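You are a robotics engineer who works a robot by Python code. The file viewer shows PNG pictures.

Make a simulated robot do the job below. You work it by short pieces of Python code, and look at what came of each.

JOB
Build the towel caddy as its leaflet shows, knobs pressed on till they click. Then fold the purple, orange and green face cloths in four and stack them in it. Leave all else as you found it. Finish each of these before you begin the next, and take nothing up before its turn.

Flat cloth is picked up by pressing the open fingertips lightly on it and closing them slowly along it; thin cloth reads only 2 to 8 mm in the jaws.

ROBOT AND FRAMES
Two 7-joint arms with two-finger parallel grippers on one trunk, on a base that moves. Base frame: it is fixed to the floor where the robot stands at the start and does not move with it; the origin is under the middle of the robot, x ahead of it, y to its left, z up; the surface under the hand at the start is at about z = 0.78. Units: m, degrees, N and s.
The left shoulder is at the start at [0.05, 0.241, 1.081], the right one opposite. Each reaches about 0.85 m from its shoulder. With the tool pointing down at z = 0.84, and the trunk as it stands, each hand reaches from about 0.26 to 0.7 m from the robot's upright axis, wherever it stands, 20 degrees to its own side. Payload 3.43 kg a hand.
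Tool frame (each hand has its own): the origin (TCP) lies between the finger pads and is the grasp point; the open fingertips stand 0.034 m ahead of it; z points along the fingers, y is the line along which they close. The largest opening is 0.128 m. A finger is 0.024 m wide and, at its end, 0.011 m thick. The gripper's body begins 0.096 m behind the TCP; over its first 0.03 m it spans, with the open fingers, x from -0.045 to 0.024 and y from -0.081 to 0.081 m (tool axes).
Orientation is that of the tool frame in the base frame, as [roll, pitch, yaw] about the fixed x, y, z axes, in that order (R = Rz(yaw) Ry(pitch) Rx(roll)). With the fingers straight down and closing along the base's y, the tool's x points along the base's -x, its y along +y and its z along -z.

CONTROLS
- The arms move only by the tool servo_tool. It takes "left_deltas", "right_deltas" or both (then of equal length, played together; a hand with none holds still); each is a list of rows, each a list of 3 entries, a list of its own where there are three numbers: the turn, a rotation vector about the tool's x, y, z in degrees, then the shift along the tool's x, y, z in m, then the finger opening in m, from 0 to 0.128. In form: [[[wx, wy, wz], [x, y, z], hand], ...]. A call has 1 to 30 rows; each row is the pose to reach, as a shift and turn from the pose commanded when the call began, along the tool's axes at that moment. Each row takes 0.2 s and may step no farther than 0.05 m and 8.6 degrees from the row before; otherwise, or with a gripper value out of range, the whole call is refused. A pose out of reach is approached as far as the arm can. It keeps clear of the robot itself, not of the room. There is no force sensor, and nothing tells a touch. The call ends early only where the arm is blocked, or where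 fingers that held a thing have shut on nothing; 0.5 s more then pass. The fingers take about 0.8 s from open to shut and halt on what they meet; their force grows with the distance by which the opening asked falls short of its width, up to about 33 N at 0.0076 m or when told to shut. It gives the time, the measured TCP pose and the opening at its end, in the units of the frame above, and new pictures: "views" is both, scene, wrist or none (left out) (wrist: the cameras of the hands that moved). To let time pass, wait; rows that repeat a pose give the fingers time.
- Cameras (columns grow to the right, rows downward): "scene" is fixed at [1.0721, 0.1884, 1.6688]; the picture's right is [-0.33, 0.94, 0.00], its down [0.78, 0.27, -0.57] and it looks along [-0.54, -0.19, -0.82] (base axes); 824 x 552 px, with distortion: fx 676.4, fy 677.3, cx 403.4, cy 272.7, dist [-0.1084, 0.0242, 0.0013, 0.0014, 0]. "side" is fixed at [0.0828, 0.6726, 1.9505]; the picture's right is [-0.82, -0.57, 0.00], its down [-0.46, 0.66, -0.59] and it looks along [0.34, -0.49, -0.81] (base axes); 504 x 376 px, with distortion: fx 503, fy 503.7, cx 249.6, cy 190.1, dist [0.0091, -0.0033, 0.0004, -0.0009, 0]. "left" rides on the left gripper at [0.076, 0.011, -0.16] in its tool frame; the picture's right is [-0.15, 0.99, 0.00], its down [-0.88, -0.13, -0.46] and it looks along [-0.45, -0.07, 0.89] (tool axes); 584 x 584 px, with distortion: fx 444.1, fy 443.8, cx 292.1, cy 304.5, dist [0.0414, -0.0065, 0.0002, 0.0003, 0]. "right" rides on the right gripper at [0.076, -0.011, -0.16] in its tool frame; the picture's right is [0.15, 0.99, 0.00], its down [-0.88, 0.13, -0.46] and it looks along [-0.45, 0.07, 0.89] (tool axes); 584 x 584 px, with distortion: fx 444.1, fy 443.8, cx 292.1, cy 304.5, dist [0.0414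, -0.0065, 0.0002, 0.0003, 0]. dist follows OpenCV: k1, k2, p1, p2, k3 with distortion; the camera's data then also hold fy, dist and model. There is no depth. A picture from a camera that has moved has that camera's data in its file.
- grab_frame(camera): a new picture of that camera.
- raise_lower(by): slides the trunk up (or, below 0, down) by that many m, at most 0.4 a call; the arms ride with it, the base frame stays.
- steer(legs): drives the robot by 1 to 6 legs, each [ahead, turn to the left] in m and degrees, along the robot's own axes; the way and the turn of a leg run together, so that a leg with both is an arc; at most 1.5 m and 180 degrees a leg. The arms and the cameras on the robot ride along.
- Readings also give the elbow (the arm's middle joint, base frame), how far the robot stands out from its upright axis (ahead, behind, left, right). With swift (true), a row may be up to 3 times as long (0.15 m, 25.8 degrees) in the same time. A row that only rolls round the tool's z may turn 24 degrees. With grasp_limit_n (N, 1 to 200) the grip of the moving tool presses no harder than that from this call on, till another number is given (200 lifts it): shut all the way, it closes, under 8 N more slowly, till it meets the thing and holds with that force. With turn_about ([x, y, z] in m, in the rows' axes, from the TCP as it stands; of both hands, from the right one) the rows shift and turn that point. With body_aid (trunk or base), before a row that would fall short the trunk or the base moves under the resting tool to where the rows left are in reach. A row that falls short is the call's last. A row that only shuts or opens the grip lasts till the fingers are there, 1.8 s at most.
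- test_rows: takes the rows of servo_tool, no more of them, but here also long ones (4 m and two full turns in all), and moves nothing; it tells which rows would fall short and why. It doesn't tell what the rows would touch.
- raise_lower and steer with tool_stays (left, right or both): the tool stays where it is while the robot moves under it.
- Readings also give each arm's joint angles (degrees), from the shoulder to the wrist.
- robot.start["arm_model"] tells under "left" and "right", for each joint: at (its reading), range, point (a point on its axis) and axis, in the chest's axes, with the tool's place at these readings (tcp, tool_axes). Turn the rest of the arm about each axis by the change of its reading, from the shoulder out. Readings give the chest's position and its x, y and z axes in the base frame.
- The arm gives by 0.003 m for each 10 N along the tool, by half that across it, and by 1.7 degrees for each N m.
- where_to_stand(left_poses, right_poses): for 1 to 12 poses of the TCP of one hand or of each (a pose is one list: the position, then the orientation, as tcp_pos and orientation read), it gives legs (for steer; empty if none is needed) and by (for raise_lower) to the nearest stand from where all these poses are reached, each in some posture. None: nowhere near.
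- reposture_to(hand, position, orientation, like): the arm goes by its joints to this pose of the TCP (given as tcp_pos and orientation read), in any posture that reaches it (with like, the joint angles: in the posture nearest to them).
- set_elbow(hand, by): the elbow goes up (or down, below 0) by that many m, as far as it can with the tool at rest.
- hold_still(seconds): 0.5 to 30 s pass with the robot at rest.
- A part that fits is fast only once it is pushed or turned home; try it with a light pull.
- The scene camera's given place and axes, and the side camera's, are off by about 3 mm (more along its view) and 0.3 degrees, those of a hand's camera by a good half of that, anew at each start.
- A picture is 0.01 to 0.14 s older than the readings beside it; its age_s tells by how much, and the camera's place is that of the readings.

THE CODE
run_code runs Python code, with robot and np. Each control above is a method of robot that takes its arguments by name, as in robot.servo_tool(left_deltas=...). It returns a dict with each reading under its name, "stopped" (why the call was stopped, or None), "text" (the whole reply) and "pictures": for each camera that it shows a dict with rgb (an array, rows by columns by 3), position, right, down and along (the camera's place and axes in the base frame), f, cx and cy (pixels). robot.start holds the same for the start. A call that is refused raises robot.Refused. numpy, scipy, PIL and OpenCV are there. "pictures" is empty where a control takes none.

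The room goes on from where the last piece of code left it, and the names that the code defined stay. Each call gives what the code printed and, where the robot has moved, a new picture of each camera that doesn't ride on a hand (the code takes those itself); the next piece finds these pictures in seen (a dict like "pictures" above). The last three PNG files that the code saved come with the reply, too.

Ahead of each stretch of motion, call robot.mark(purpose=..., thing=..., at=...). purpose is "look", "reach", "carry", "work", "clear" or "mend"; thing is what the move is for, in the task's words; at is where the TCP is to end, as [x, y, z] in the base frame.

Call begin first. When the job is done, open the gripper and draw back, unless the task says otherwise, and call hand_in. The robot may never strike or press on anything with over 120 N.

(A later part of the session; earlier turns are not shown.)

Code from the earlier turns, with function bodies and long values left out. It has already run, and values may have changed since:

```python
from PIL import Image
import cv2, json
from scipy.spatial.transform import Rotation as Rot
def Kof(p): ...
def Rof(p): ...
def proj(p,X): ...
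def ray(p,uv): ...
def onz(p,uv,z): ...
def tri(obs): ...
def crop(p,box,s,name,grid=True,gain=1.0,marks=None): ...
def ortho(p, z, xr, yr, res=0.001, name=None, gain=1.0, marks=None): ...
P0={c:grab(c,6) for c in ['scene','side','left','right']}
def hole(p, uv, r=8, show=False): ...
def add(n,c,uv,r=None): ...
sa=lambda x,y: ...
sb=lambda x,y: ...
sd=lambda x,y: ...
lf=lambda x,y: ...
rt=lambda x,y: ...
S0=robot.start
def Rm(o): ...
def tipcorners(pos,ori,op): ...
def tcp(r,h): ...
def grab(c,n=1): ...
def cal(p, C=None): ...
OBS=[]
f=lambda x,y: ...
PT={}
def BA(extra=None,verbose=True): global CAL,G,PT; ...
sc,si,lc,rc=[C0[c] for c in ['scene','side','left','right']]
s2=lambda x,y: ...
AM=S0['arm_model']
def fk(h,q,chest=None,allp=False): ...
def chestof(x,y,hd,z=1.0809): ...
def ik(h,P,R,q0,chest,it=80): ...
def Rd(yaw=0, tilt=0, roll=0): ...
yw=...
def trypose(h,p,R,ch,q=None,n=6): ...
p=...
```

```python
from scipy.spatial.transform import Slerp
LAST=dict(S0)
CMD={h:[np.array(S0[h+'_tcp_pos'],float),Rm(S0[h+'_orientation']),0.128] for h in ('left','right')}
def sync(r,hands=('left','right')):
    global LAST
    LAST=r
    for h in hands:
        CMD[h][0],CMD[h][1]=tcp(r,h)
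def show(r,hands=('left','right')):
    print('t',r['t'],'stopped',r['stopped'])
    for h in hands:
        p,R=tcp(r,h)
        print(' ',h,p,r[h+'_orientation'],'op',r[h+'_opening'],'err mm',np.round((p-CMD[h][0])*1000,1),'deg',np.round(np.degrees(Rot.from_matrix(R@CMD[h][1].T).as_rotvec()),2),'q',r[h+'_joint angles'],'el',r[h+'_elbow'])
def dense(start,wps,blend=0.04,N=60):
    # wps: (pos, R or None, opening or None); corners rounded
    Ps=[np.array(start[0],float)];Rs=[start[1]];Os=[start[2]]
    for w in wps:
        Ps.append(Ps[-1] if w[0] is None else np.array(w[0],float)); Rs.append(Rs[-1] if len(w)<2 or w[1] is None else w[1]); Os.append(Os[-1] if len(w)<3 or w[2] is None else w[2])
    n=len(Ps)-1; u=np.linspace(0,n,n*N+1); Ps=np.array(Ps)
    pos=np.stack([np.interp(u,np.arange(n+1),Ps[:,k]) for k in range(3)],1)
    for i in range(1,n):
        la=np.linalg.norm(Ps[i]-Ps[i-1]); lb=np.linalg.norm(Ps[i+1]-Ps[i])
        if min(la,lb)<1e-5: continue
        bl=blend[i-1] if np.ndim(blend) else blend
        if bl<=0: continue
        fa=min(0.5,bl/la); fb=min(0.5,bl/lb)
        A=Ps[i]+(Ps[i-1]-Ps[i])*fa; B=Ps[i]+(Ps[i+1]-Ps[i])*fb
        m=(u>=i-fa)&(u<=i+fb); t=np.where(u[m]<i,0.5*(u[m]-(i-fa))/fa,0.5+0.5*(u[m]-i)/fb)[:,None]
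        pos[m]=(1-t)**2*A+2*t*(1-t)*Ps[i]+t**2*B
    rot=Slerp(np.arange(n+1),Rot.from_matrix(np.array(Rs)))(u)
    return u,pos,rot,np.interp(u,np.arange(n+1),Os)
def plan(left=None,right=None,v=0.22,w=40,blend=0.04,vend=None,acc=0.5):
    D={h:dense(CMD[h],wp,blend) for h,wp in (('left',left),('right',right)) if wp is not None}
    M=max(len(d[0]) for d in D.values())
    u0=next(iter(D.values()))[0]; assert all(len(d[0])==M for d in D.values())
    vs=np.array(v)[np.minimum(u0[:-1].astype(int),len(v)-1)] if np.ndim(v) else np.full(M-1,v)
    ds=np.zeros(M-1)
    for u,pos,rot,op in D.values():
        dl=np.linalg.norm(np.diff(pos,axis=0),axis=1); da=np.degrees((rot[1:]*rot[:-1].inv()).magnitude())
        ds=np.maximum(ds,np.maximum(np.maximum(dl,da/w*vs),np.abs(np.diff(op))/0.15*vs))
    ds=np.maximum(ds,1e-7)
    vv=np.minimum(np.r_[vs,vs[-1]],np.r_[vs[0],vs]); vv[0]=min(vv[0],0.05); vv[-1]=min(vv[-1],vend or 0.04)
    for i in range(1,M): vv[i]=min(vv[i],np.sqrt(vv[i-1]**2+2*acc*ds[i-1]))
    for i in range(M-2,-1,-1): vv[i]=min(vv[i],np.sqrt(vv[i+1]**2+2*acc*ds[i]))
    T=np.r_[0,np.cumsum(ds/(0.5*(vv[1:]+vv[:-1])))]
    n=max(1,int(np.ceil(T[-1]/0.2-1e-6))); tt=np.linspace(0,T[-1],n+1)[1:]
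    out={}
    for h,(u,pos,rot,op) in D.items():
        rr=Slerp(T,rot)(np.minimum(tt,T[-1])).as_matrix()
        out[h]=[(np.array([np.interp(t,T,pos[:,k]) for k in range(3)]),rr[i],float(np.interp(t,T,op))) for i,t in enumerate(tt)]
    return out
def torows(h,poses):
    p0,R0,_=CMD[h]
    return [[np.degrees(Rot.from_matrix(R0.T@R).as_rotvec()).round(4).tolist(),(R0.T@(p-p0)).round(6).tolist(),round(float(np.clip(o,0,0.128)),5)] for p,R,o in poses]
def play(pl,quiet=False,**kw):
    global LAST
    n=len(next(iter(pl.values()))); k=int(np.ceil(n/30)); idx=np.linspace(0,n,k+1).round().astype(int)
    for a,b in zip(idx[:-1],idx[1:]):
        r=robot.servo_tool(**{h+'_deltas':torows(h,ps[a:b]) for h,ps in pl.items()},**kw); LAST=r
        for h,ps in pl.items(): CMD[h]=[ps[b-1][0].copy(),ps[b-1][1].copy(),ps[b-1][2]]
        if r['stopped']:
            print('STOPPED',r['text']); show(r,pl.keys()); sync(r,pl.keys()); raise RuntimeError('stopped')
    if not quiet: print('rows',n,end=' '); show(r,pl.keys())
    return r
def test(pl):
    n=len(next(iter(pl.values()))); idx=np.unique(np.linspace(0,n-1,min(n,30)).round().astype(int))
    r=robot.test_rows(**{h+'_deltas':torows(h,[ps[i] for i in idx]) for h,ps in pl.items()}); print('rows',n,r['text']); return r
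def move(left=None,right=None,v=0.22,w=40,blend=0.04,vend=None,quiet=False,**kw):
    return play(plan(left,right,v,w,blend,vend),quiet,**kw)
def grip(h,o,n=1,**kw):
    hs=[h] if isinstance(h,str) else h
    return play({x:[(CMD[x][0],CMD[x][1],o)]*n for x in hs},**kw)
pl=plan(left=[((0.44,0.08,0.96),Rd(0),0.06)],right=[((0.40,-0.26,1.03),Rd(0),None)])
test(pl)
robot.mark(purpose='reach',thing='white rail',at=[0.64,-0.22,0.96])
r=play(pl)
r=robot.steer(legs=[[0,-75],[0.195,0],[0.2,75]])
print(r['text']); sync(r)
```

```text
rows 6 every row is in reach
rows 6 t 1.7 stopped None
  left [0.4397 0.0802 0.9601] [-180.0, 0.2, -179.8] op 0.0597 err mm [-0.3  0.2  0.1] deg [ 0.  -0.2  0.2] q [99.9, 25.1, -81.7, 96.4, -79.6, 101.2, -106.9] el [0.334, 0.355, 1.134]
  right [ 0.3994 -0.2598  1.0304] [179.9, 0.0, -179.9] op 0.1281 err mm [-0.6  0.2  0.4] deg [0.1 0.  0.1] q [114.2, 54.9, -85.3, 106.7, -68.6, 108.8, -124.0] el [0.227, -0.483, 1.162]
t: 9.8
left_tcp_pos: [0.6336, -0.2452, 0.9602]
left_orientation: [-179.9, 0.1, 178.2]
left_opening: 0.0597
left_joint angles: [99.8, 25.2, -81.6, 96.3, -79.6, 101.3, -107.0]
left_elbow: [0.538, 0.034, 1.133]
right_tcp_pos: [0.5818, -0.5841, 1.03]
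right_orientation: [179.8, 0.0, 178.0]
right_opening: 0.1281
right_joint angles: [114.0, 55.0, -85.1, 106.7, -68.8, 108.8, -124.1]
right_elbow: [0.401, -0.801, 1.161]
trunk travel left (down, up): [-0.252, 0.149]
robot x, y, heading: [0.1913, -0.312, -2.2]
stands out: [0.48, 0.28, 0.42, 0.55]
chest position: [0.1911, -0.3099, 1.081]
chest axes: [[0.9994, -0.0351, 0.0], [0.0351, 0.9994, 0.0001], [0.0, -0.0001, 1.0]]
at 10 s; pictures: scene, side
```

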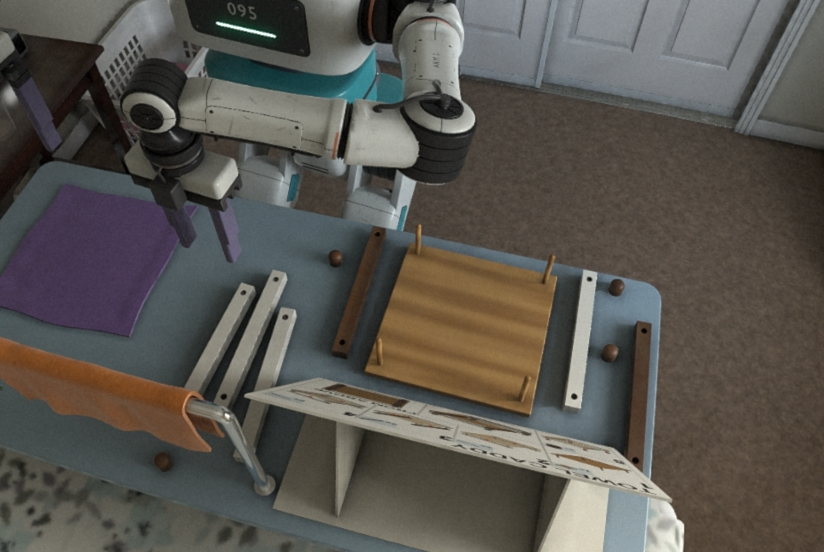

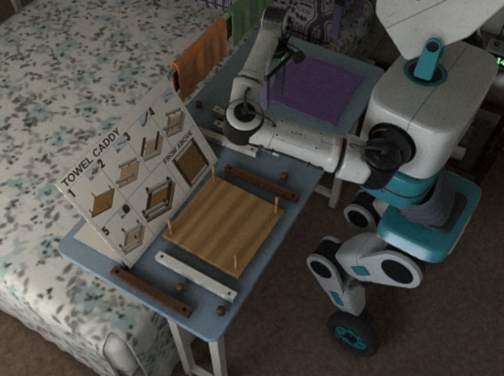

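```python
P1={c:grab(c,8 if c=='side' else 4) for c in ['scene','side','left','right']}
si1=cal(P1['side'])
TL,TR,BL,BR=np.array([0.8237,0.3612,1.0472]),np.array([0.8533,-0.0588,1.0405]),np.array([0.672,0.3499,0.7847]),np.array([0.7038,-0.0689,0.7793])
H=cv2.getPerspectiveTransform(np.float32([[20,20],[1280,20],[20,920],[1280,920]]),np.float32([s2(62,805),s2(553,335),s2(397,1182),s2(779,708)]))
o=cv2.warpPerspective(np.clip(P1['side']['fl']*1.7,0,255).astype(np.uint8),H,(1300,940),flags=cv2.INTER_LANCZOS4|cv2.WARP_INVERSE_MAP)
Image.fromarray(o).save('a.png')
l1=cal(P1['left'])
crop(l1,(0,0,584,460),2.2,'b.png',gain=1.2,marks=proj(l1,[PT[k] for k in ['W1n','W2n','W3n','W2f','W3f','B1f']]))
crop(cal(P1['right']),(0,0,584,460),2,'c.png',gain=1.4)
```

```text
Traceback (most recent call last):
  File "code12", line 2, in <module>
    P1={c:grab(c,8 if c=='side' else 4) for c in ['scene','side','left','right']}
          ~~~~^^^^^^^^^^^^^^^^^^^^^^^^^
  File "code6", line 8, in grab
    p['tcp']={h:tcp(r,h) for h in ('left','right')}; p['op']={h:r[h+'_opening'] for h in ('left','right')}
                ~~~^^^^^
  File "code6", line 2, in tcp
    def tcp(r,h): return np.array(r[h+'_tcp_pos'],float),Rm(r[h+'_orientation'])
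                                  ~^^^^^^^^^^^^^^
KeyError: 'left_tcp_pos'
at 10 s; pictures: none, as the robot has not moved
```

```python
def grab(c,n=1):
    ims=[]
    for i in range(n):
        p=robot.grab_frame(camera=c)['pictures'][c]; ims.append(p['rgb'].astype(np.float32))
    p=dict(p); p['fl']=np.mean(ims,0); p['rgb']=np.clip(p['fl'],0,255).astype(np.uint8); p['cam']=c
    p['tcp']={h:tcp(LAST,h) for h in ('left','right')}; p['op']={h:LAST[h+'_opening'] for h in ('left','right')}
    return p
P1={c:grab(c,8 if c=='side' else 4) for c in ['scene','side','left','right']}
for PP in (P0,P1):
    for h in ('left','right'):
        t,R=PP[h]['tcp'][h]; print(h,R.T@(PP[h]['position']-t),np.degrees(Rot.from_matrix(Rof(PP[h])@R).as_rotvec()))
H=cv2.getPerspectiveTransform(np.float32([[20,20],[1280,20],[20,920],[1280,920]]),np.float32([s2(62,805),s2(553,335),s2(397,1182),s2(779,708)]))
o=cv2.warpPerspective(np.clip(P1['side']['fl']*1.7,0,255).astype(np.uint8),H,(1300,940),flags=cv2.INTER_LANCZOS4|cv2.WARP_INVERSE_MAP)
Image.fromarray(o).save('a.png')
l1=cal(P1['left'])
crop(l1,(0,0,584,460),2.2,'b.png',gain=1.2,marks=proj(l1,[PT[k] for k in ['W1n','W2n','W3n','W2f','W3f','B1f']]))
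crop(cal(P1['right']),(0,0,584,460),2,'c.png',gain=1.4)
```

```text
left [ 0.0754  0.0105 -0.1596] [ 19.9291  23.2317 -96.3714]
right [ 0.0749 -0.0114 -0.1598] [ 22.3004  19.2485 -80.0018]
left [ 0.0753  0.0108 -0.1597] [ 19.9093  23.2148 -96.3777]
right [ 0.0749 -0.0113 -0.1596] [ 22.2705  19.2698 -79.927 ]
at 10 s; pictures: a.png, b.png, c.png
```

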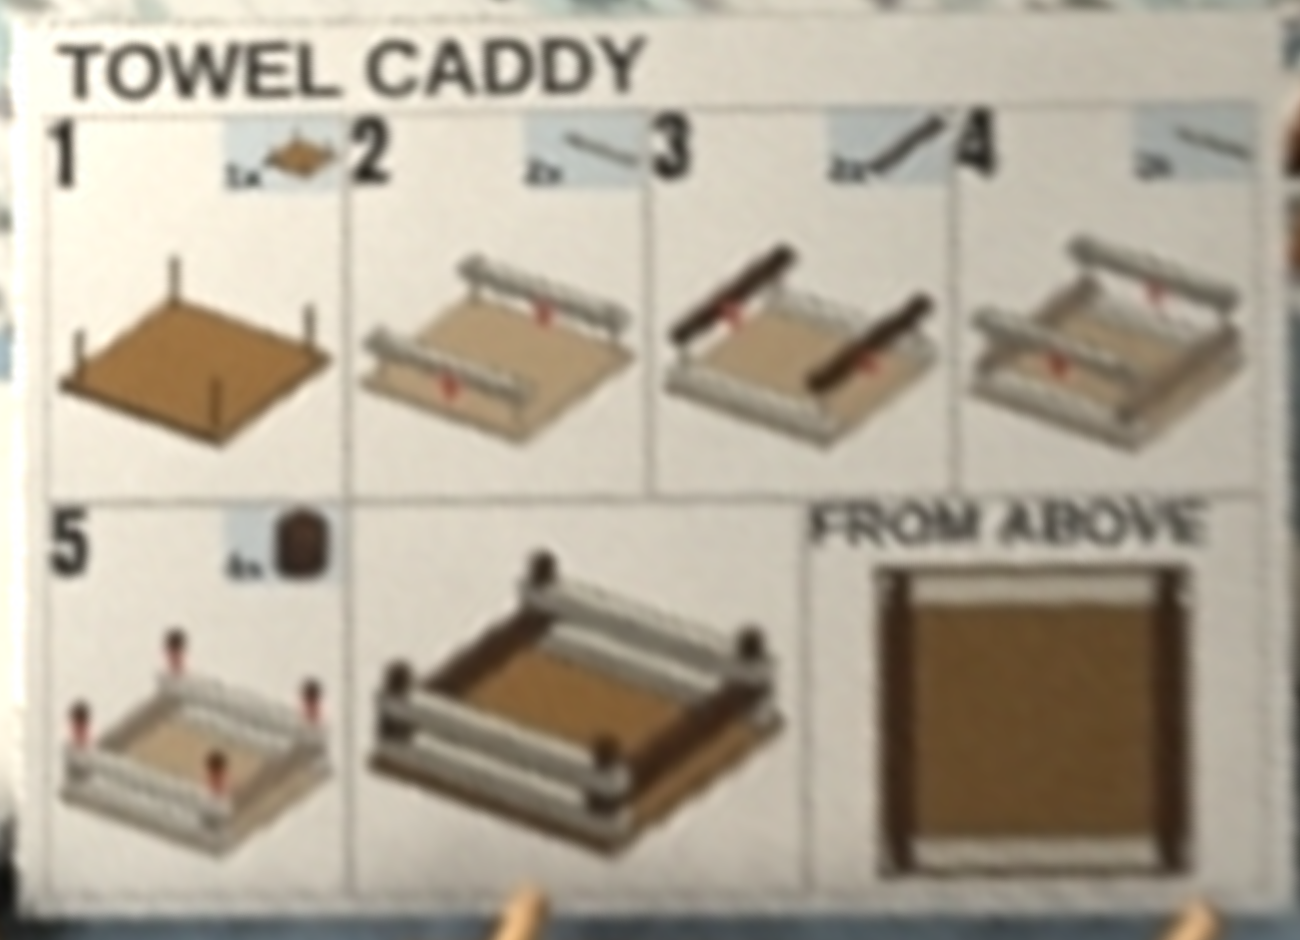

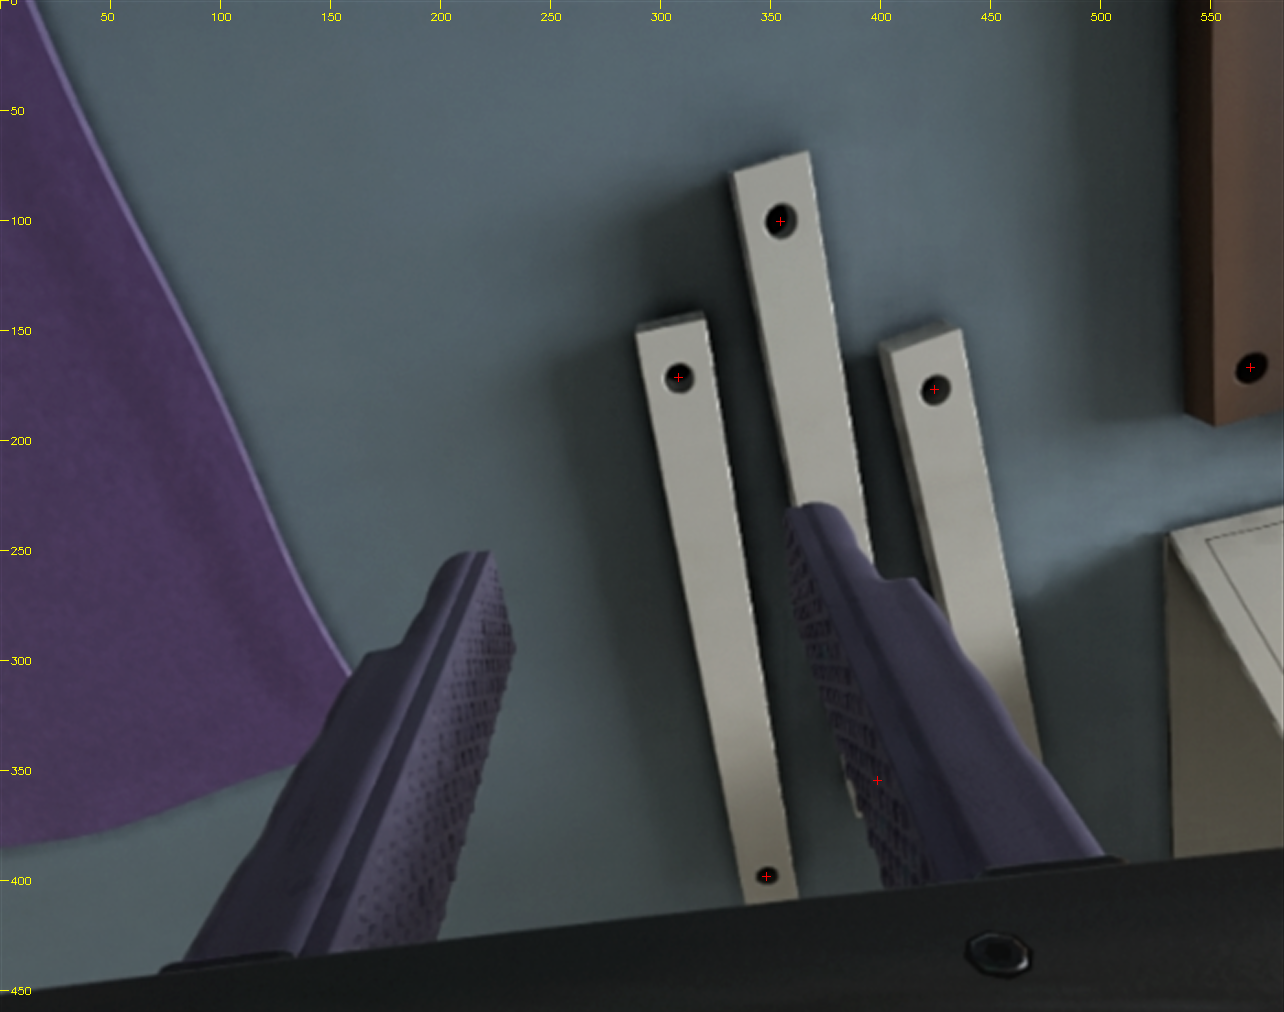

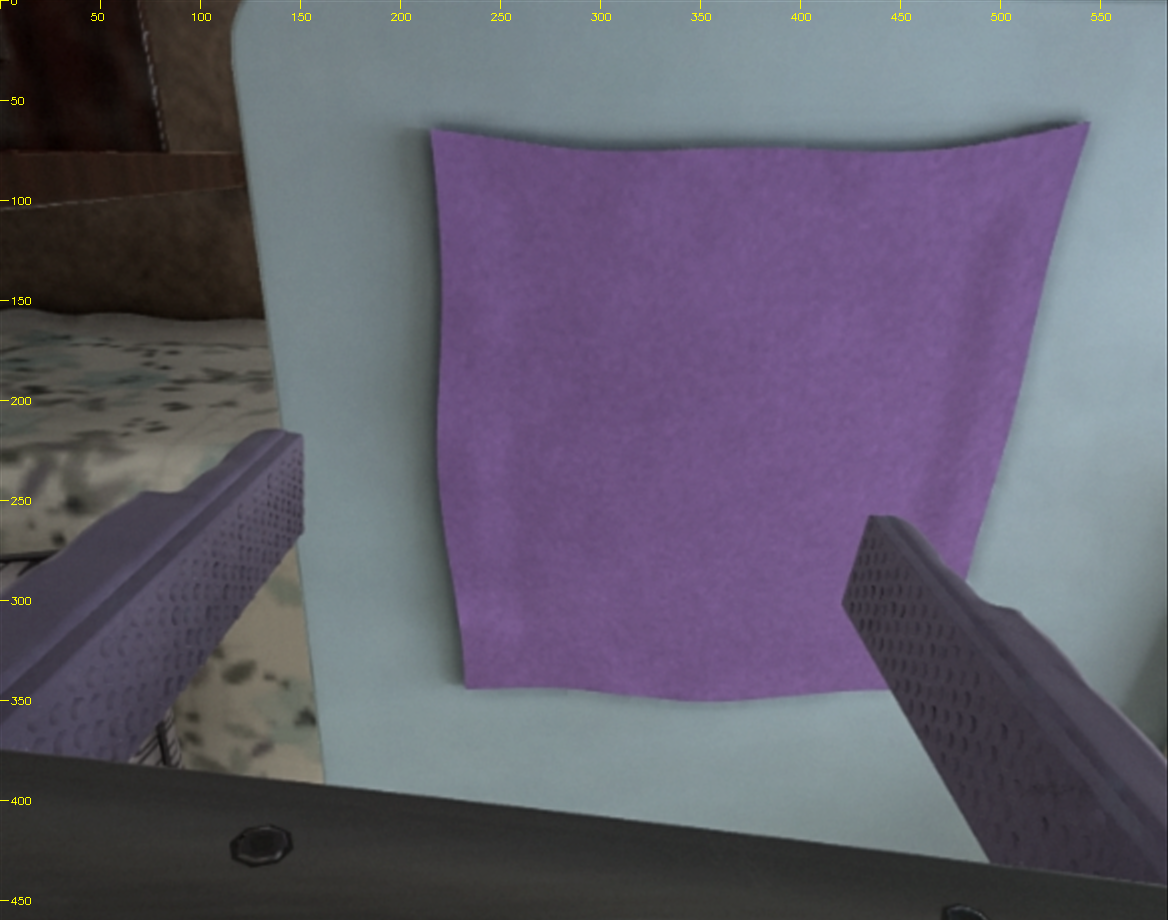

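```python
def addobs(p,names,r=11,sig=0.6):
    q=cal(p)
    for n in names:
        uv0=proj(q,PT[n])[0]; rr=r if np.isscalar(r) else r[names.index(n)]
        uv,ax=hole(p,uv0,rr); print(n,uv0,uv-uv0,ax); OBS.append((n,p,uv,sig))
addobs(P1['left'],['W1n','W2n','W3n','W3f','B1f'],[11,12,11,8,11])
BA()
def boxpts(x,y,z,n=3): return np.array([[a,b,c] for a in np.linspace(*x,n) for b in np.linspace(*y,n) for c in np.linspace(*z,n)])
def handpts(h,op):
    s=1 if h=='left' else -1
    th=np.linspace(0,2*np.pi,10,endpoint=False)
    return dict(fing=np.vstack([boxpts((-.012,.012),(k*op/2,k*(op/2+.011)),(0.01,.034)) for k in(-1,1)]+[boxpts((-.013,.013),(k*op/2,k*(op/2+.018)),(-.096,0.01),4) for k in(-1,1)]),
      body=np.vstack([boxpts((-.045,.024),(-.081,.081),(-.126,-.096),5),boxpts((-.04,.04),(-.078,.078),(-.17,-.126),4)]),
      cam=boxpts((.055,.11),(s*.011-.03,s*.011+.03),(-.2,-.145)),
      wrist=np.array([[.052*np.cos(t),.052*np.sin(t),z] for t in th for z in(-.18,-.22,-.26,-.29)]))
ex=(TR-TL+BR-BL); ex/=np.linalg.norm(ex); eu=(TL-BL+TR-BR); eu-=ex*(eu@ex); eu/=np.linalg.norm(eu); en=np.cross(ex,eu); LC=(TL+TR+BL+BR)/4
def dbox(X,c,A,hs): return np.linalg.norm(np.maximum(np.abs((X-c)@A.T)-hs,0),axis=1)
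def dseg(X,a,b,r):
    a=np.array(a);b=np.array(b);t=np.clip((X-a)@(b-a)/((b-a)@(b-a)),0,1); return np.linalg.norm(X-a-t[:,None]*(b-a),axis=1)-r
BARL,BARR=np.array([0.873,-0.0765,1.03]),np.array([0.9172,-0.6854,1.03]); eb=(BARR-BARL)/np.linalg.norm(BARR-BARL); ebn=np.cross([0,0,1],eb)
OBST=dict(leaf=lambda X:dbox(X,LC,np.array([ex,eu,en]),[.211,.153,.003]),
  cloths=lambda X:dbox(X,(BARL+BARR)/2-[0,0,.06],np.array([eb,ebn,[0,0,1]]),[.28,.018,.075]),
  posts=lambda X:np.minimum(np.minimum(dseg(X,BARL,BARL-[0,0,.25],.008),dseg(X,BARR,BARR-[0,0,.25],.008)),dseg(X,BARL,BARR,.008)),
  pegs=lambda X:np.min([dseg(X,PT[k+'b'],PT[k+'t']-[0,0,.004],.004) for k in('NR','NL','FR','FL')],0),
  table=lambda X:X[:,2]-0.781)
def clear(pl,held=None,thr=0.03):
    for h,ps in pl.items():
        best={}; prev=CMD[h]
        for i,(p,R,o) in enumerate(ps):
            for s in (0.5,1):
                pp=prev[0]+(p-prev[0])*s; RR=Slerp([0,1],Rot.from_matrix([prev[1],R]))(s).as_matrix()
                parts=handpts(h,o if held is None else 0.022)
                if held is not None: parts['held']=held
                for k,X in parts.items():
                    W=pp+X@RR.T
                    for n,f in OBST.items():
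                        d=f(W).min()
                        if d<best.get((k,n),(9,))[0]: best[(k,n)]=(round(float(d),3),i)
            prev=(p,R,o)
        print(h,'clearances',{k:v for k,v in best.items() if v[0]<thr})
RAIL=np.array([[x,y,z] for x in np.linspace(-0.141,0.097,40) for y in(-.011,.011) for z in(0.019,0.037)])
def railgrasp(a,b,off=0.080):
    # a: hole on the camera side
    d=(b-a)[:2]; d/=np.linalg.norm(d); return np.r_[a[:2]+d*off],np.degrees(np.arctan2(d[1],d[0]))
g,yw=railgrasp(PT['W3n'],PT['W3f']); print(g,yw)
pl=plan(left=[((*g,0.87),Rd(yw),0.033),((*g,0.818),None,None)],v=[0.2,0.1],blend=0.025)
clear(pl); test(pl)
robot.mark(purpose='reach',thing='white rail',at=[*g,0.818])
play(pl)
p=grab('left'); crop(cal(p),(0,0,584,460),2.2,'a.png',gain=1.4,marks=proj(cal(p),[PT['W3n']]))
```

```text
W1n [424.3323 176.9969] [0.827  0.0702] [12.7908 14.5824]
W2n [354.3808 100.4695] [ 0.5949 -0.186 ] [14.2769 15.9802]
W3n [308.2814 171.5054] [0.504  0.2152] [13.1272 13.6553]
W3f [348.0154 398.1879] [ 0.556  -0.2982] [ 8.0805 10.3383]
B1f [568.0015 167.0344] [0.8941 0.0227] [12.5684 16.4355]
cost 18.838145881703177 G [0.0116 0.0008 0.0337 0.204  0.7992 0.8    0.866  0.7951]
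scene [-2.0174 -0.4964  7.0223] [-0.064  -0.0144  0.03  ]
side [ 0.6598  0.5035 -0.5481] [ 0.1861 -0.2367  0.0232]
left [ 0.4871 -1.0785 -0.6989] [-0.0159  0.0359 -0.0311]
right [ 0.2175 -0.7829 -0.4789] [ 0.0592  0.0321 -0.0416]
  big NRt right [-1.188   2.0137]
Traceback (most recent call last):
  File "code14", line 17, in <module>
    ex=(TR-TL+BR-BL); ex/=np.linalg.norm(ex); eu=(TL-BL+TR-BR); eu-=ex*(eu@ex); eu/=np.linalg.norm(eu); en=np.cross(ex,eu); LC=(TL+TR+BL+BR)/4
        ^^
NameError: name 'TR' is not defined
at 10 s; pictures: none, as the robot has not moved
```

```python
TL,TR,BL,BR=np.array([0.8237,0.3612,1.0472]),np.array([0.8533,-0.0588,1.0405]),np.array([0.672,0.3499,0.7847]),np.array([0.7038,-0.0689,0.7793])
ex=(TR-TL+BR-BL); ex/=np.linalg.norm(ex); eu=(TL-BL+TR-BR); eu-=ex*(eu@ex); eu/=np.linalg.norm(eu); en=np.cross(ex,eu); LC=(TL+TR+BL+BR)/4
def dbox(X,c,A,hs): return np.linalg.norm(np.maximum(np.abs((X-c)@A.T)-hs,0),axis=1)
def dseg(X,a,b,r):
    a=np.array(a);b=np.array(b);t=np.clip((X-a)@(b-a)/((b-a)@(b-a)),0,1); return np.linalg.norm(X-a-t[:,None]*(b-a),axis=1)-r
BARL,BARR=np.array([0.873,-0.0765,1.03]),np.array([0.9172,-0.6854,1.03]); eb=(BARR-BARL)/np.linalg.norm(BARR-BARL); ebn=np.cross([0,0,1],eb)
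OBST=dict(leaf=lambda X:dbox(X,LC,np.array([ex,eu,en]),[.211,.153,.003]),
  cloths=lambda X:dbox(X,(BARL+BARR)/2-[0,0,.06],np.array([eb,ebn,[0,0,1]]),[.28,.018,.075]),
  posts=lambda X:np.minimum(np.minimum(dseg(X,BARL,BARL-[0,0,.25],.008),dseg(X,BARR,BARR-[0,0,.25],.008)),dseg(X,BARL,BARR,.008)),
  pegs=lambda X:np.min([dseg(X,PT[k+'b'],PT[k+'t']-[0,0,.004],.004) for k in('NR','NL','FR','FL')],0),
  table=lambda X:X[:,2]-0.781)
def clear(pl,held=None,thr=0.03):
    for h,ps in pl.items():
        best={}; prev=CMD[h]
        for i,(p,R,o) in enumerate(ps):
            for s in (0.5,1):
                pp=prev[0]+(p-prev[0])*s; RR=Slerp([0,1],Rot.from_matrix([prev[1],R]))(s).as_matrix()
                parts=handpts(h,o if held is None else 0.022)
                if held is not None: parts['held']=held
                for k,X in parts.items():
                    W=pp+X@RR.T
                    for n,f in OBST.items():
                        d=f(W).min()
                        if d<best.get((k,n),(9,))[0]: best[(k,n)]=(round(float(d),3),i)
            prev=(p,R,o)
        print(h,'clearances',{k:v for k,v in best.items() if v[0]<thr})
RAIL=np.array([[x,y,z] for x in np.linspace(-0.141,0.097,40) for y in(-.011,.011) for z in(0.019,0.037)])
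def railgrasp(a,b,off=0.080):
    d=(b-a)[:2]; d/=np.linalg.norm(d); return np.r_[a[:2]+d*off],np.degrees(np.arctan2(d[1],d[0]))
g,yw=railgrasp(PT['W3n'],PT['W3f']); print(g,yw)
pl=plan(left=[((*g,0.87),Rd(yw),0.033),((*g,0.818),None,None)],v=[0.2,0.1],blend=0.025)
clear(pl); test(pl)
robot.mark(purpose='reach',thing='white rail',at=[*g,0.818])
play(pl)
p=grab('left'); crop(cal(p),(0,0,584,460),2.2,'a.png',gain=1.4,marks=proj(cal(p),[PT['W3n']]))
```

```text
[ 0.6975 -0.2299] 0.8920094279657008
left clearances {('fing', 'table'): (0.003, 6)}
rows 7 every row is in reach
rows 7 t 11.6 stopped None
  left [ 0.6978 -0.23    0.8177] [179.8, 0.0, -179.4] op 0.0327 err mm [ 0.3 -0.1 -0.3] deg [ 0.2   0.   -0.29] q [86.4, 24.0, -89.8, 85.0, -93.2, 88.7, -116.4] el [0.544, 0.027, 1.063]
at 12 s; pictures: scene, side, a.png
```

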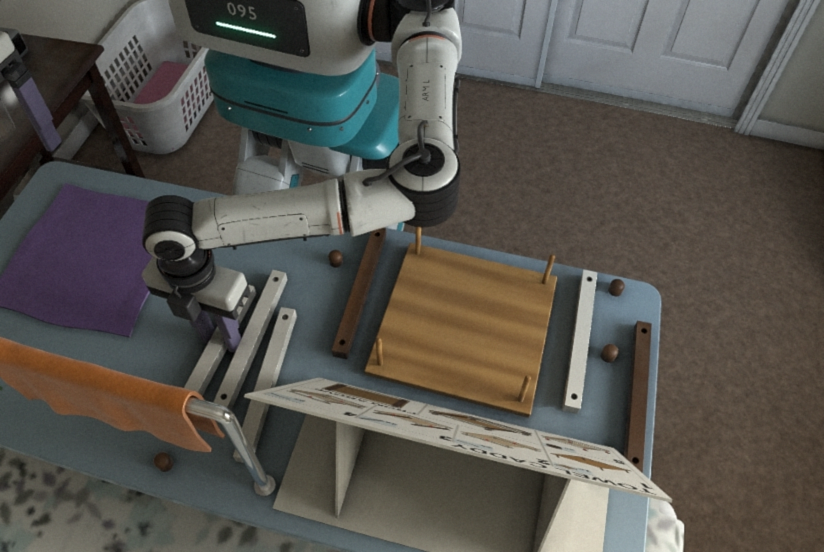

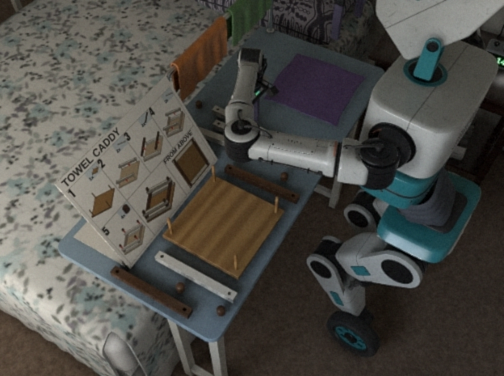

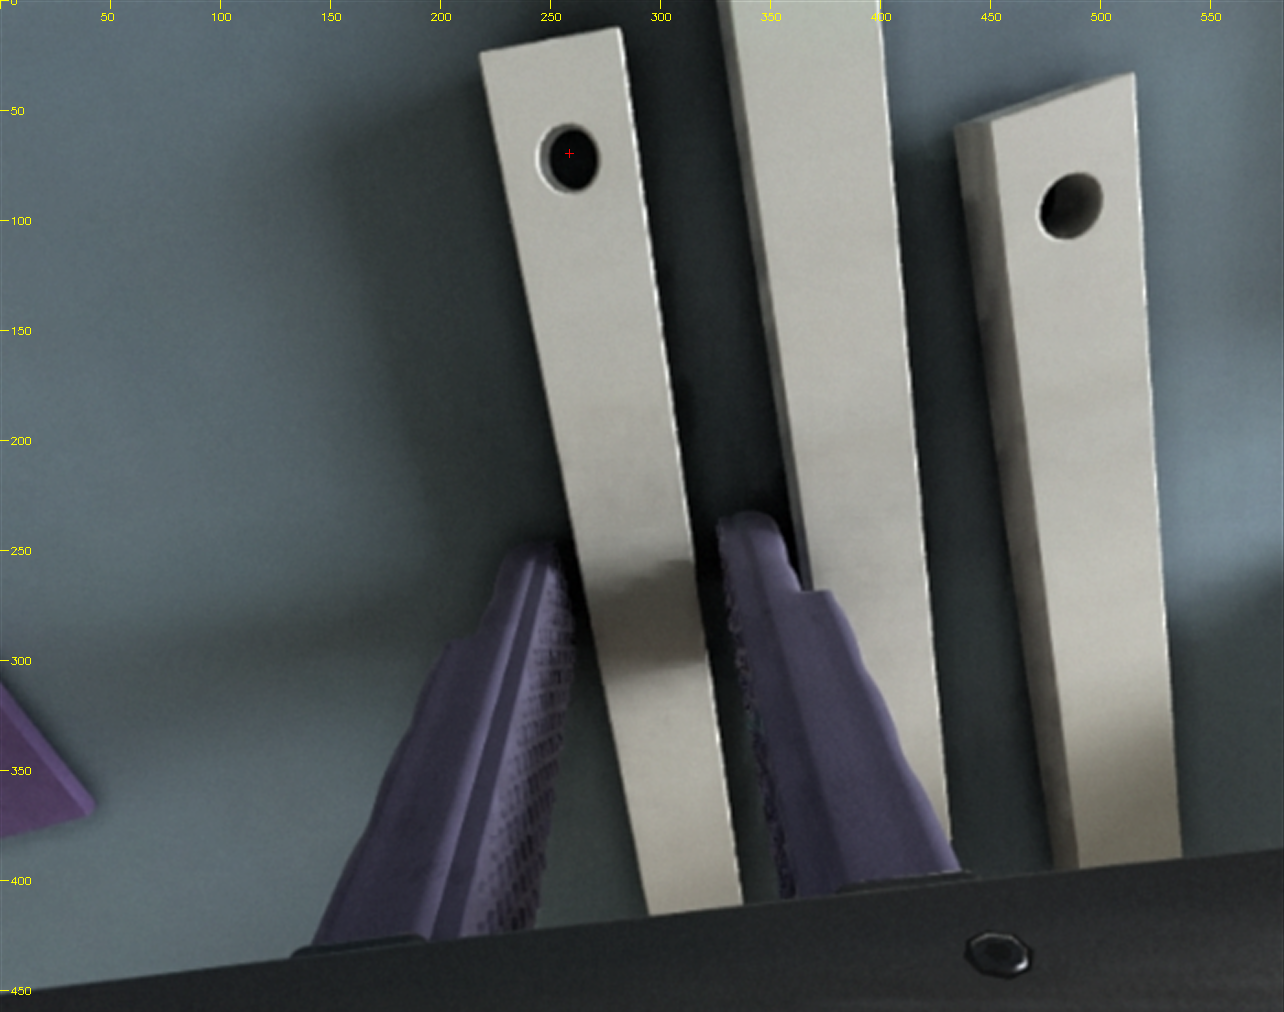

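```python
pA=p
grip('left',0.0)
pB=grab('left')
def pegpair(a,b,off=0.080):
    A,B=PT[a+'t'],PT[b+'t']; return railgrasp(A,B,off)
g2,yw2=pegpair('FR','FL'); print(g2,yw2)
pl=plan(left=[((*(g-[0.005,0]),0.875),None,None),((0.60,-0.10,0.93),Rd(48),None),((0.625,0.07,0.93),Rd(yw2),None)],v=[0.15,0.22,0.22],blend=[0.025,0.08])
clear(pl,RAIL); test(pl)
robot.mark(purpose='carry',thing='white rail',at=[*g2,0.831])
play(pl)
p=grab('left',2); q=cal(p)
crop(cal(pB),(0,0,584,460),2,'a.png',gain=1.4)
crop(q,(0,0,584,460),2.2,'b.png',gain=1.2,marks=proj(q,[PT[k] for k in ['FRt','FRb','FLt','FLb','NRt','NRb','NLt','NLb','B1f','B1n']]))
```

```text
rows 1 t 12.4 stopped None
  left [ 0.6977 -0.2299  0.8177] [-179.9, 0.1, -179.1] op 0.021 err mm [ 0.2  0.  -0.3] deg [-0.1  -0.1   0.01] q [86.4, 24.3, -89.7, 85.3, -93.3, 88.3, -116.0] el [0.543, 0.029, 1.063]
[0.6552 0.0874] 92.96308612329389
left clearances {('fing', 'table'): (0.012, 0), ('held', 'leaf'): (0.007, 6), ('held', 'pegs'): (0.023, 8), ('held', 'table'): (0.009, 0)}
rows 15 every row is in reach
rows 15 t 15.9 stopped None
  left [0.6254 0.0706 0.929 ] [179.8, -0.2, -86.7] op 0.021 err mm [ 0.4  0.6 -1. ] deg [-0.21  0.19  0.34] q [96.7, 72.4, -82.6, 103.0, -84.5, 103.0, -53.4] el [0.371, 0.215, 1.096]
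at 16 s; pictures: scene, side, a.png, b.png
```

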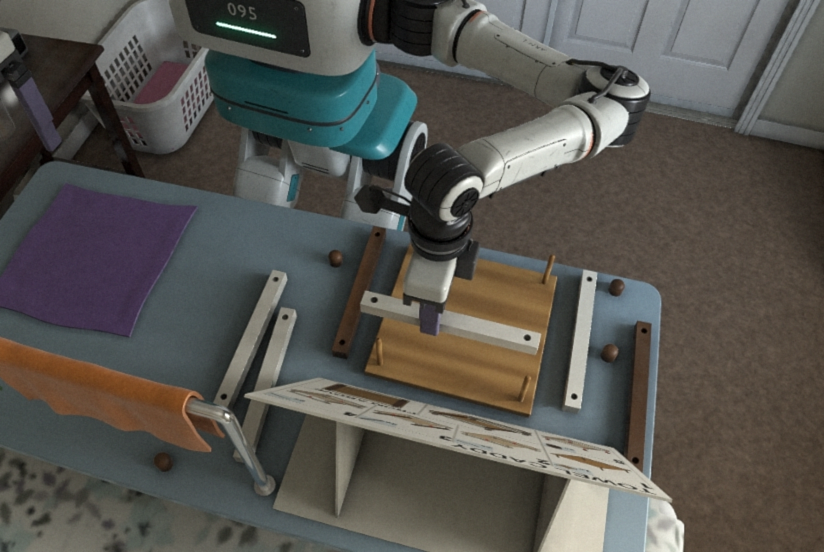

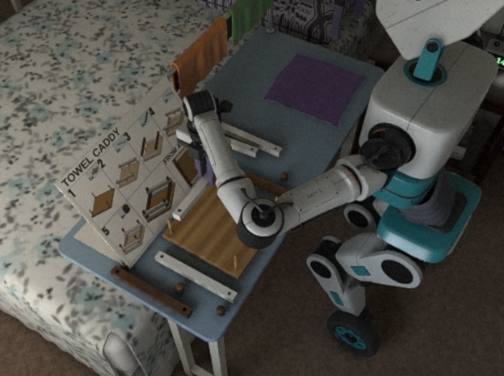

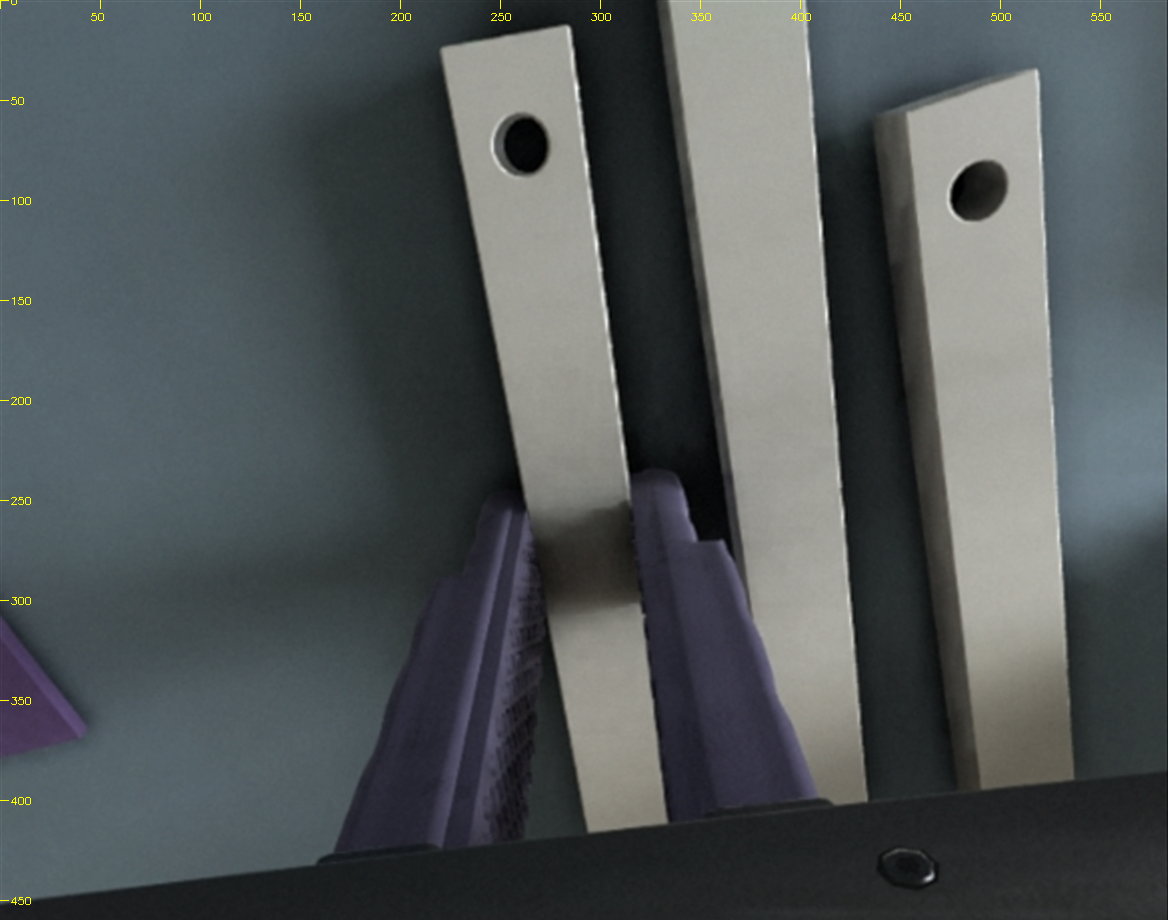

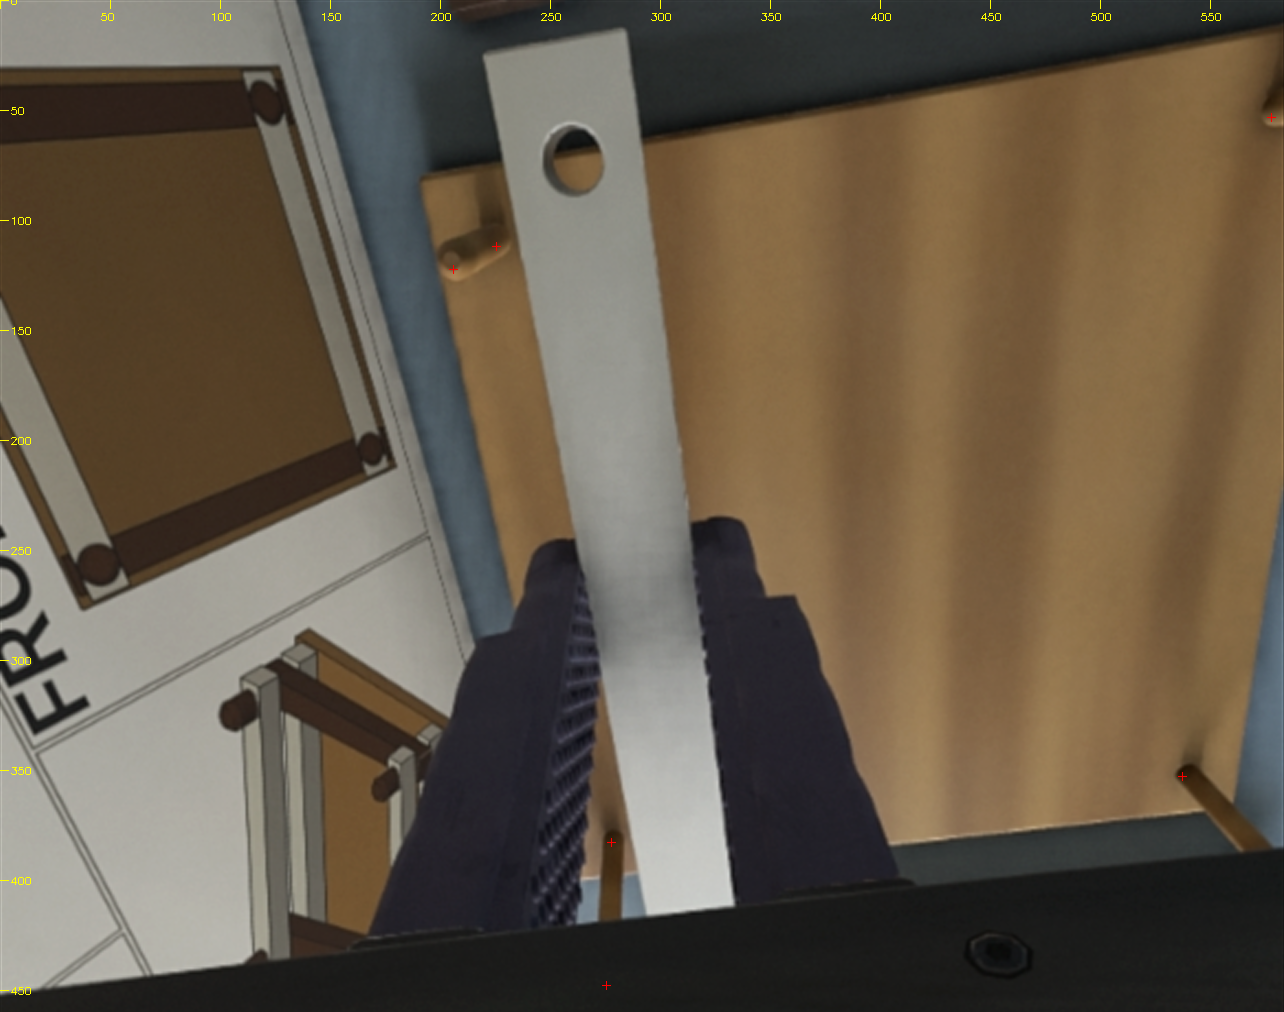

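```python
pC=grab('left',4); q=cal(pC); sC=grab('scene',3)
mk=proj(q,[PT[k] for k in ['FRt','FRb','FLt','FLb','NRt','NRb','NLt','NLb']])
a=crop(q,(180,10,300,140),7,None,gain=1.3,marks=mk)
b=crop(q,(260,360,320,425),7,None,gain=1.5,marks=mk); c=crop(q,(520,330,580,395),7,None,gain=1.5,marks=mk)
Image.fromarray(np.hstack([a,np.vstack([b,c])])).save('a.png')
crop(sC,(340,210,580,430),5,'b.png',gain=1.3,marks=proj(cal(sC),[PT[k] for k in ['FRt','FRb','FLt','FLb','NRt','NRb','NLt','NLb']]))
d=np.abs(sC['fl']-P0['scene']['fl']).mean(2)
Image.fromarray(np.clip(d*5,0,255).astype(np.uint8)).save('c.png')
print(pC['position'],p['position'],pC['along'],p['along'])
```

```text
[ 0.6196 -0.0059  1.0888] [ 0.6196 -0.0059  1.0888] [ 0.0357  0.4506 -0.892 ] [ 0.0357  0.4506 -0.892 ]
at 16 s; pictures: a.png, b.png, c.png
```

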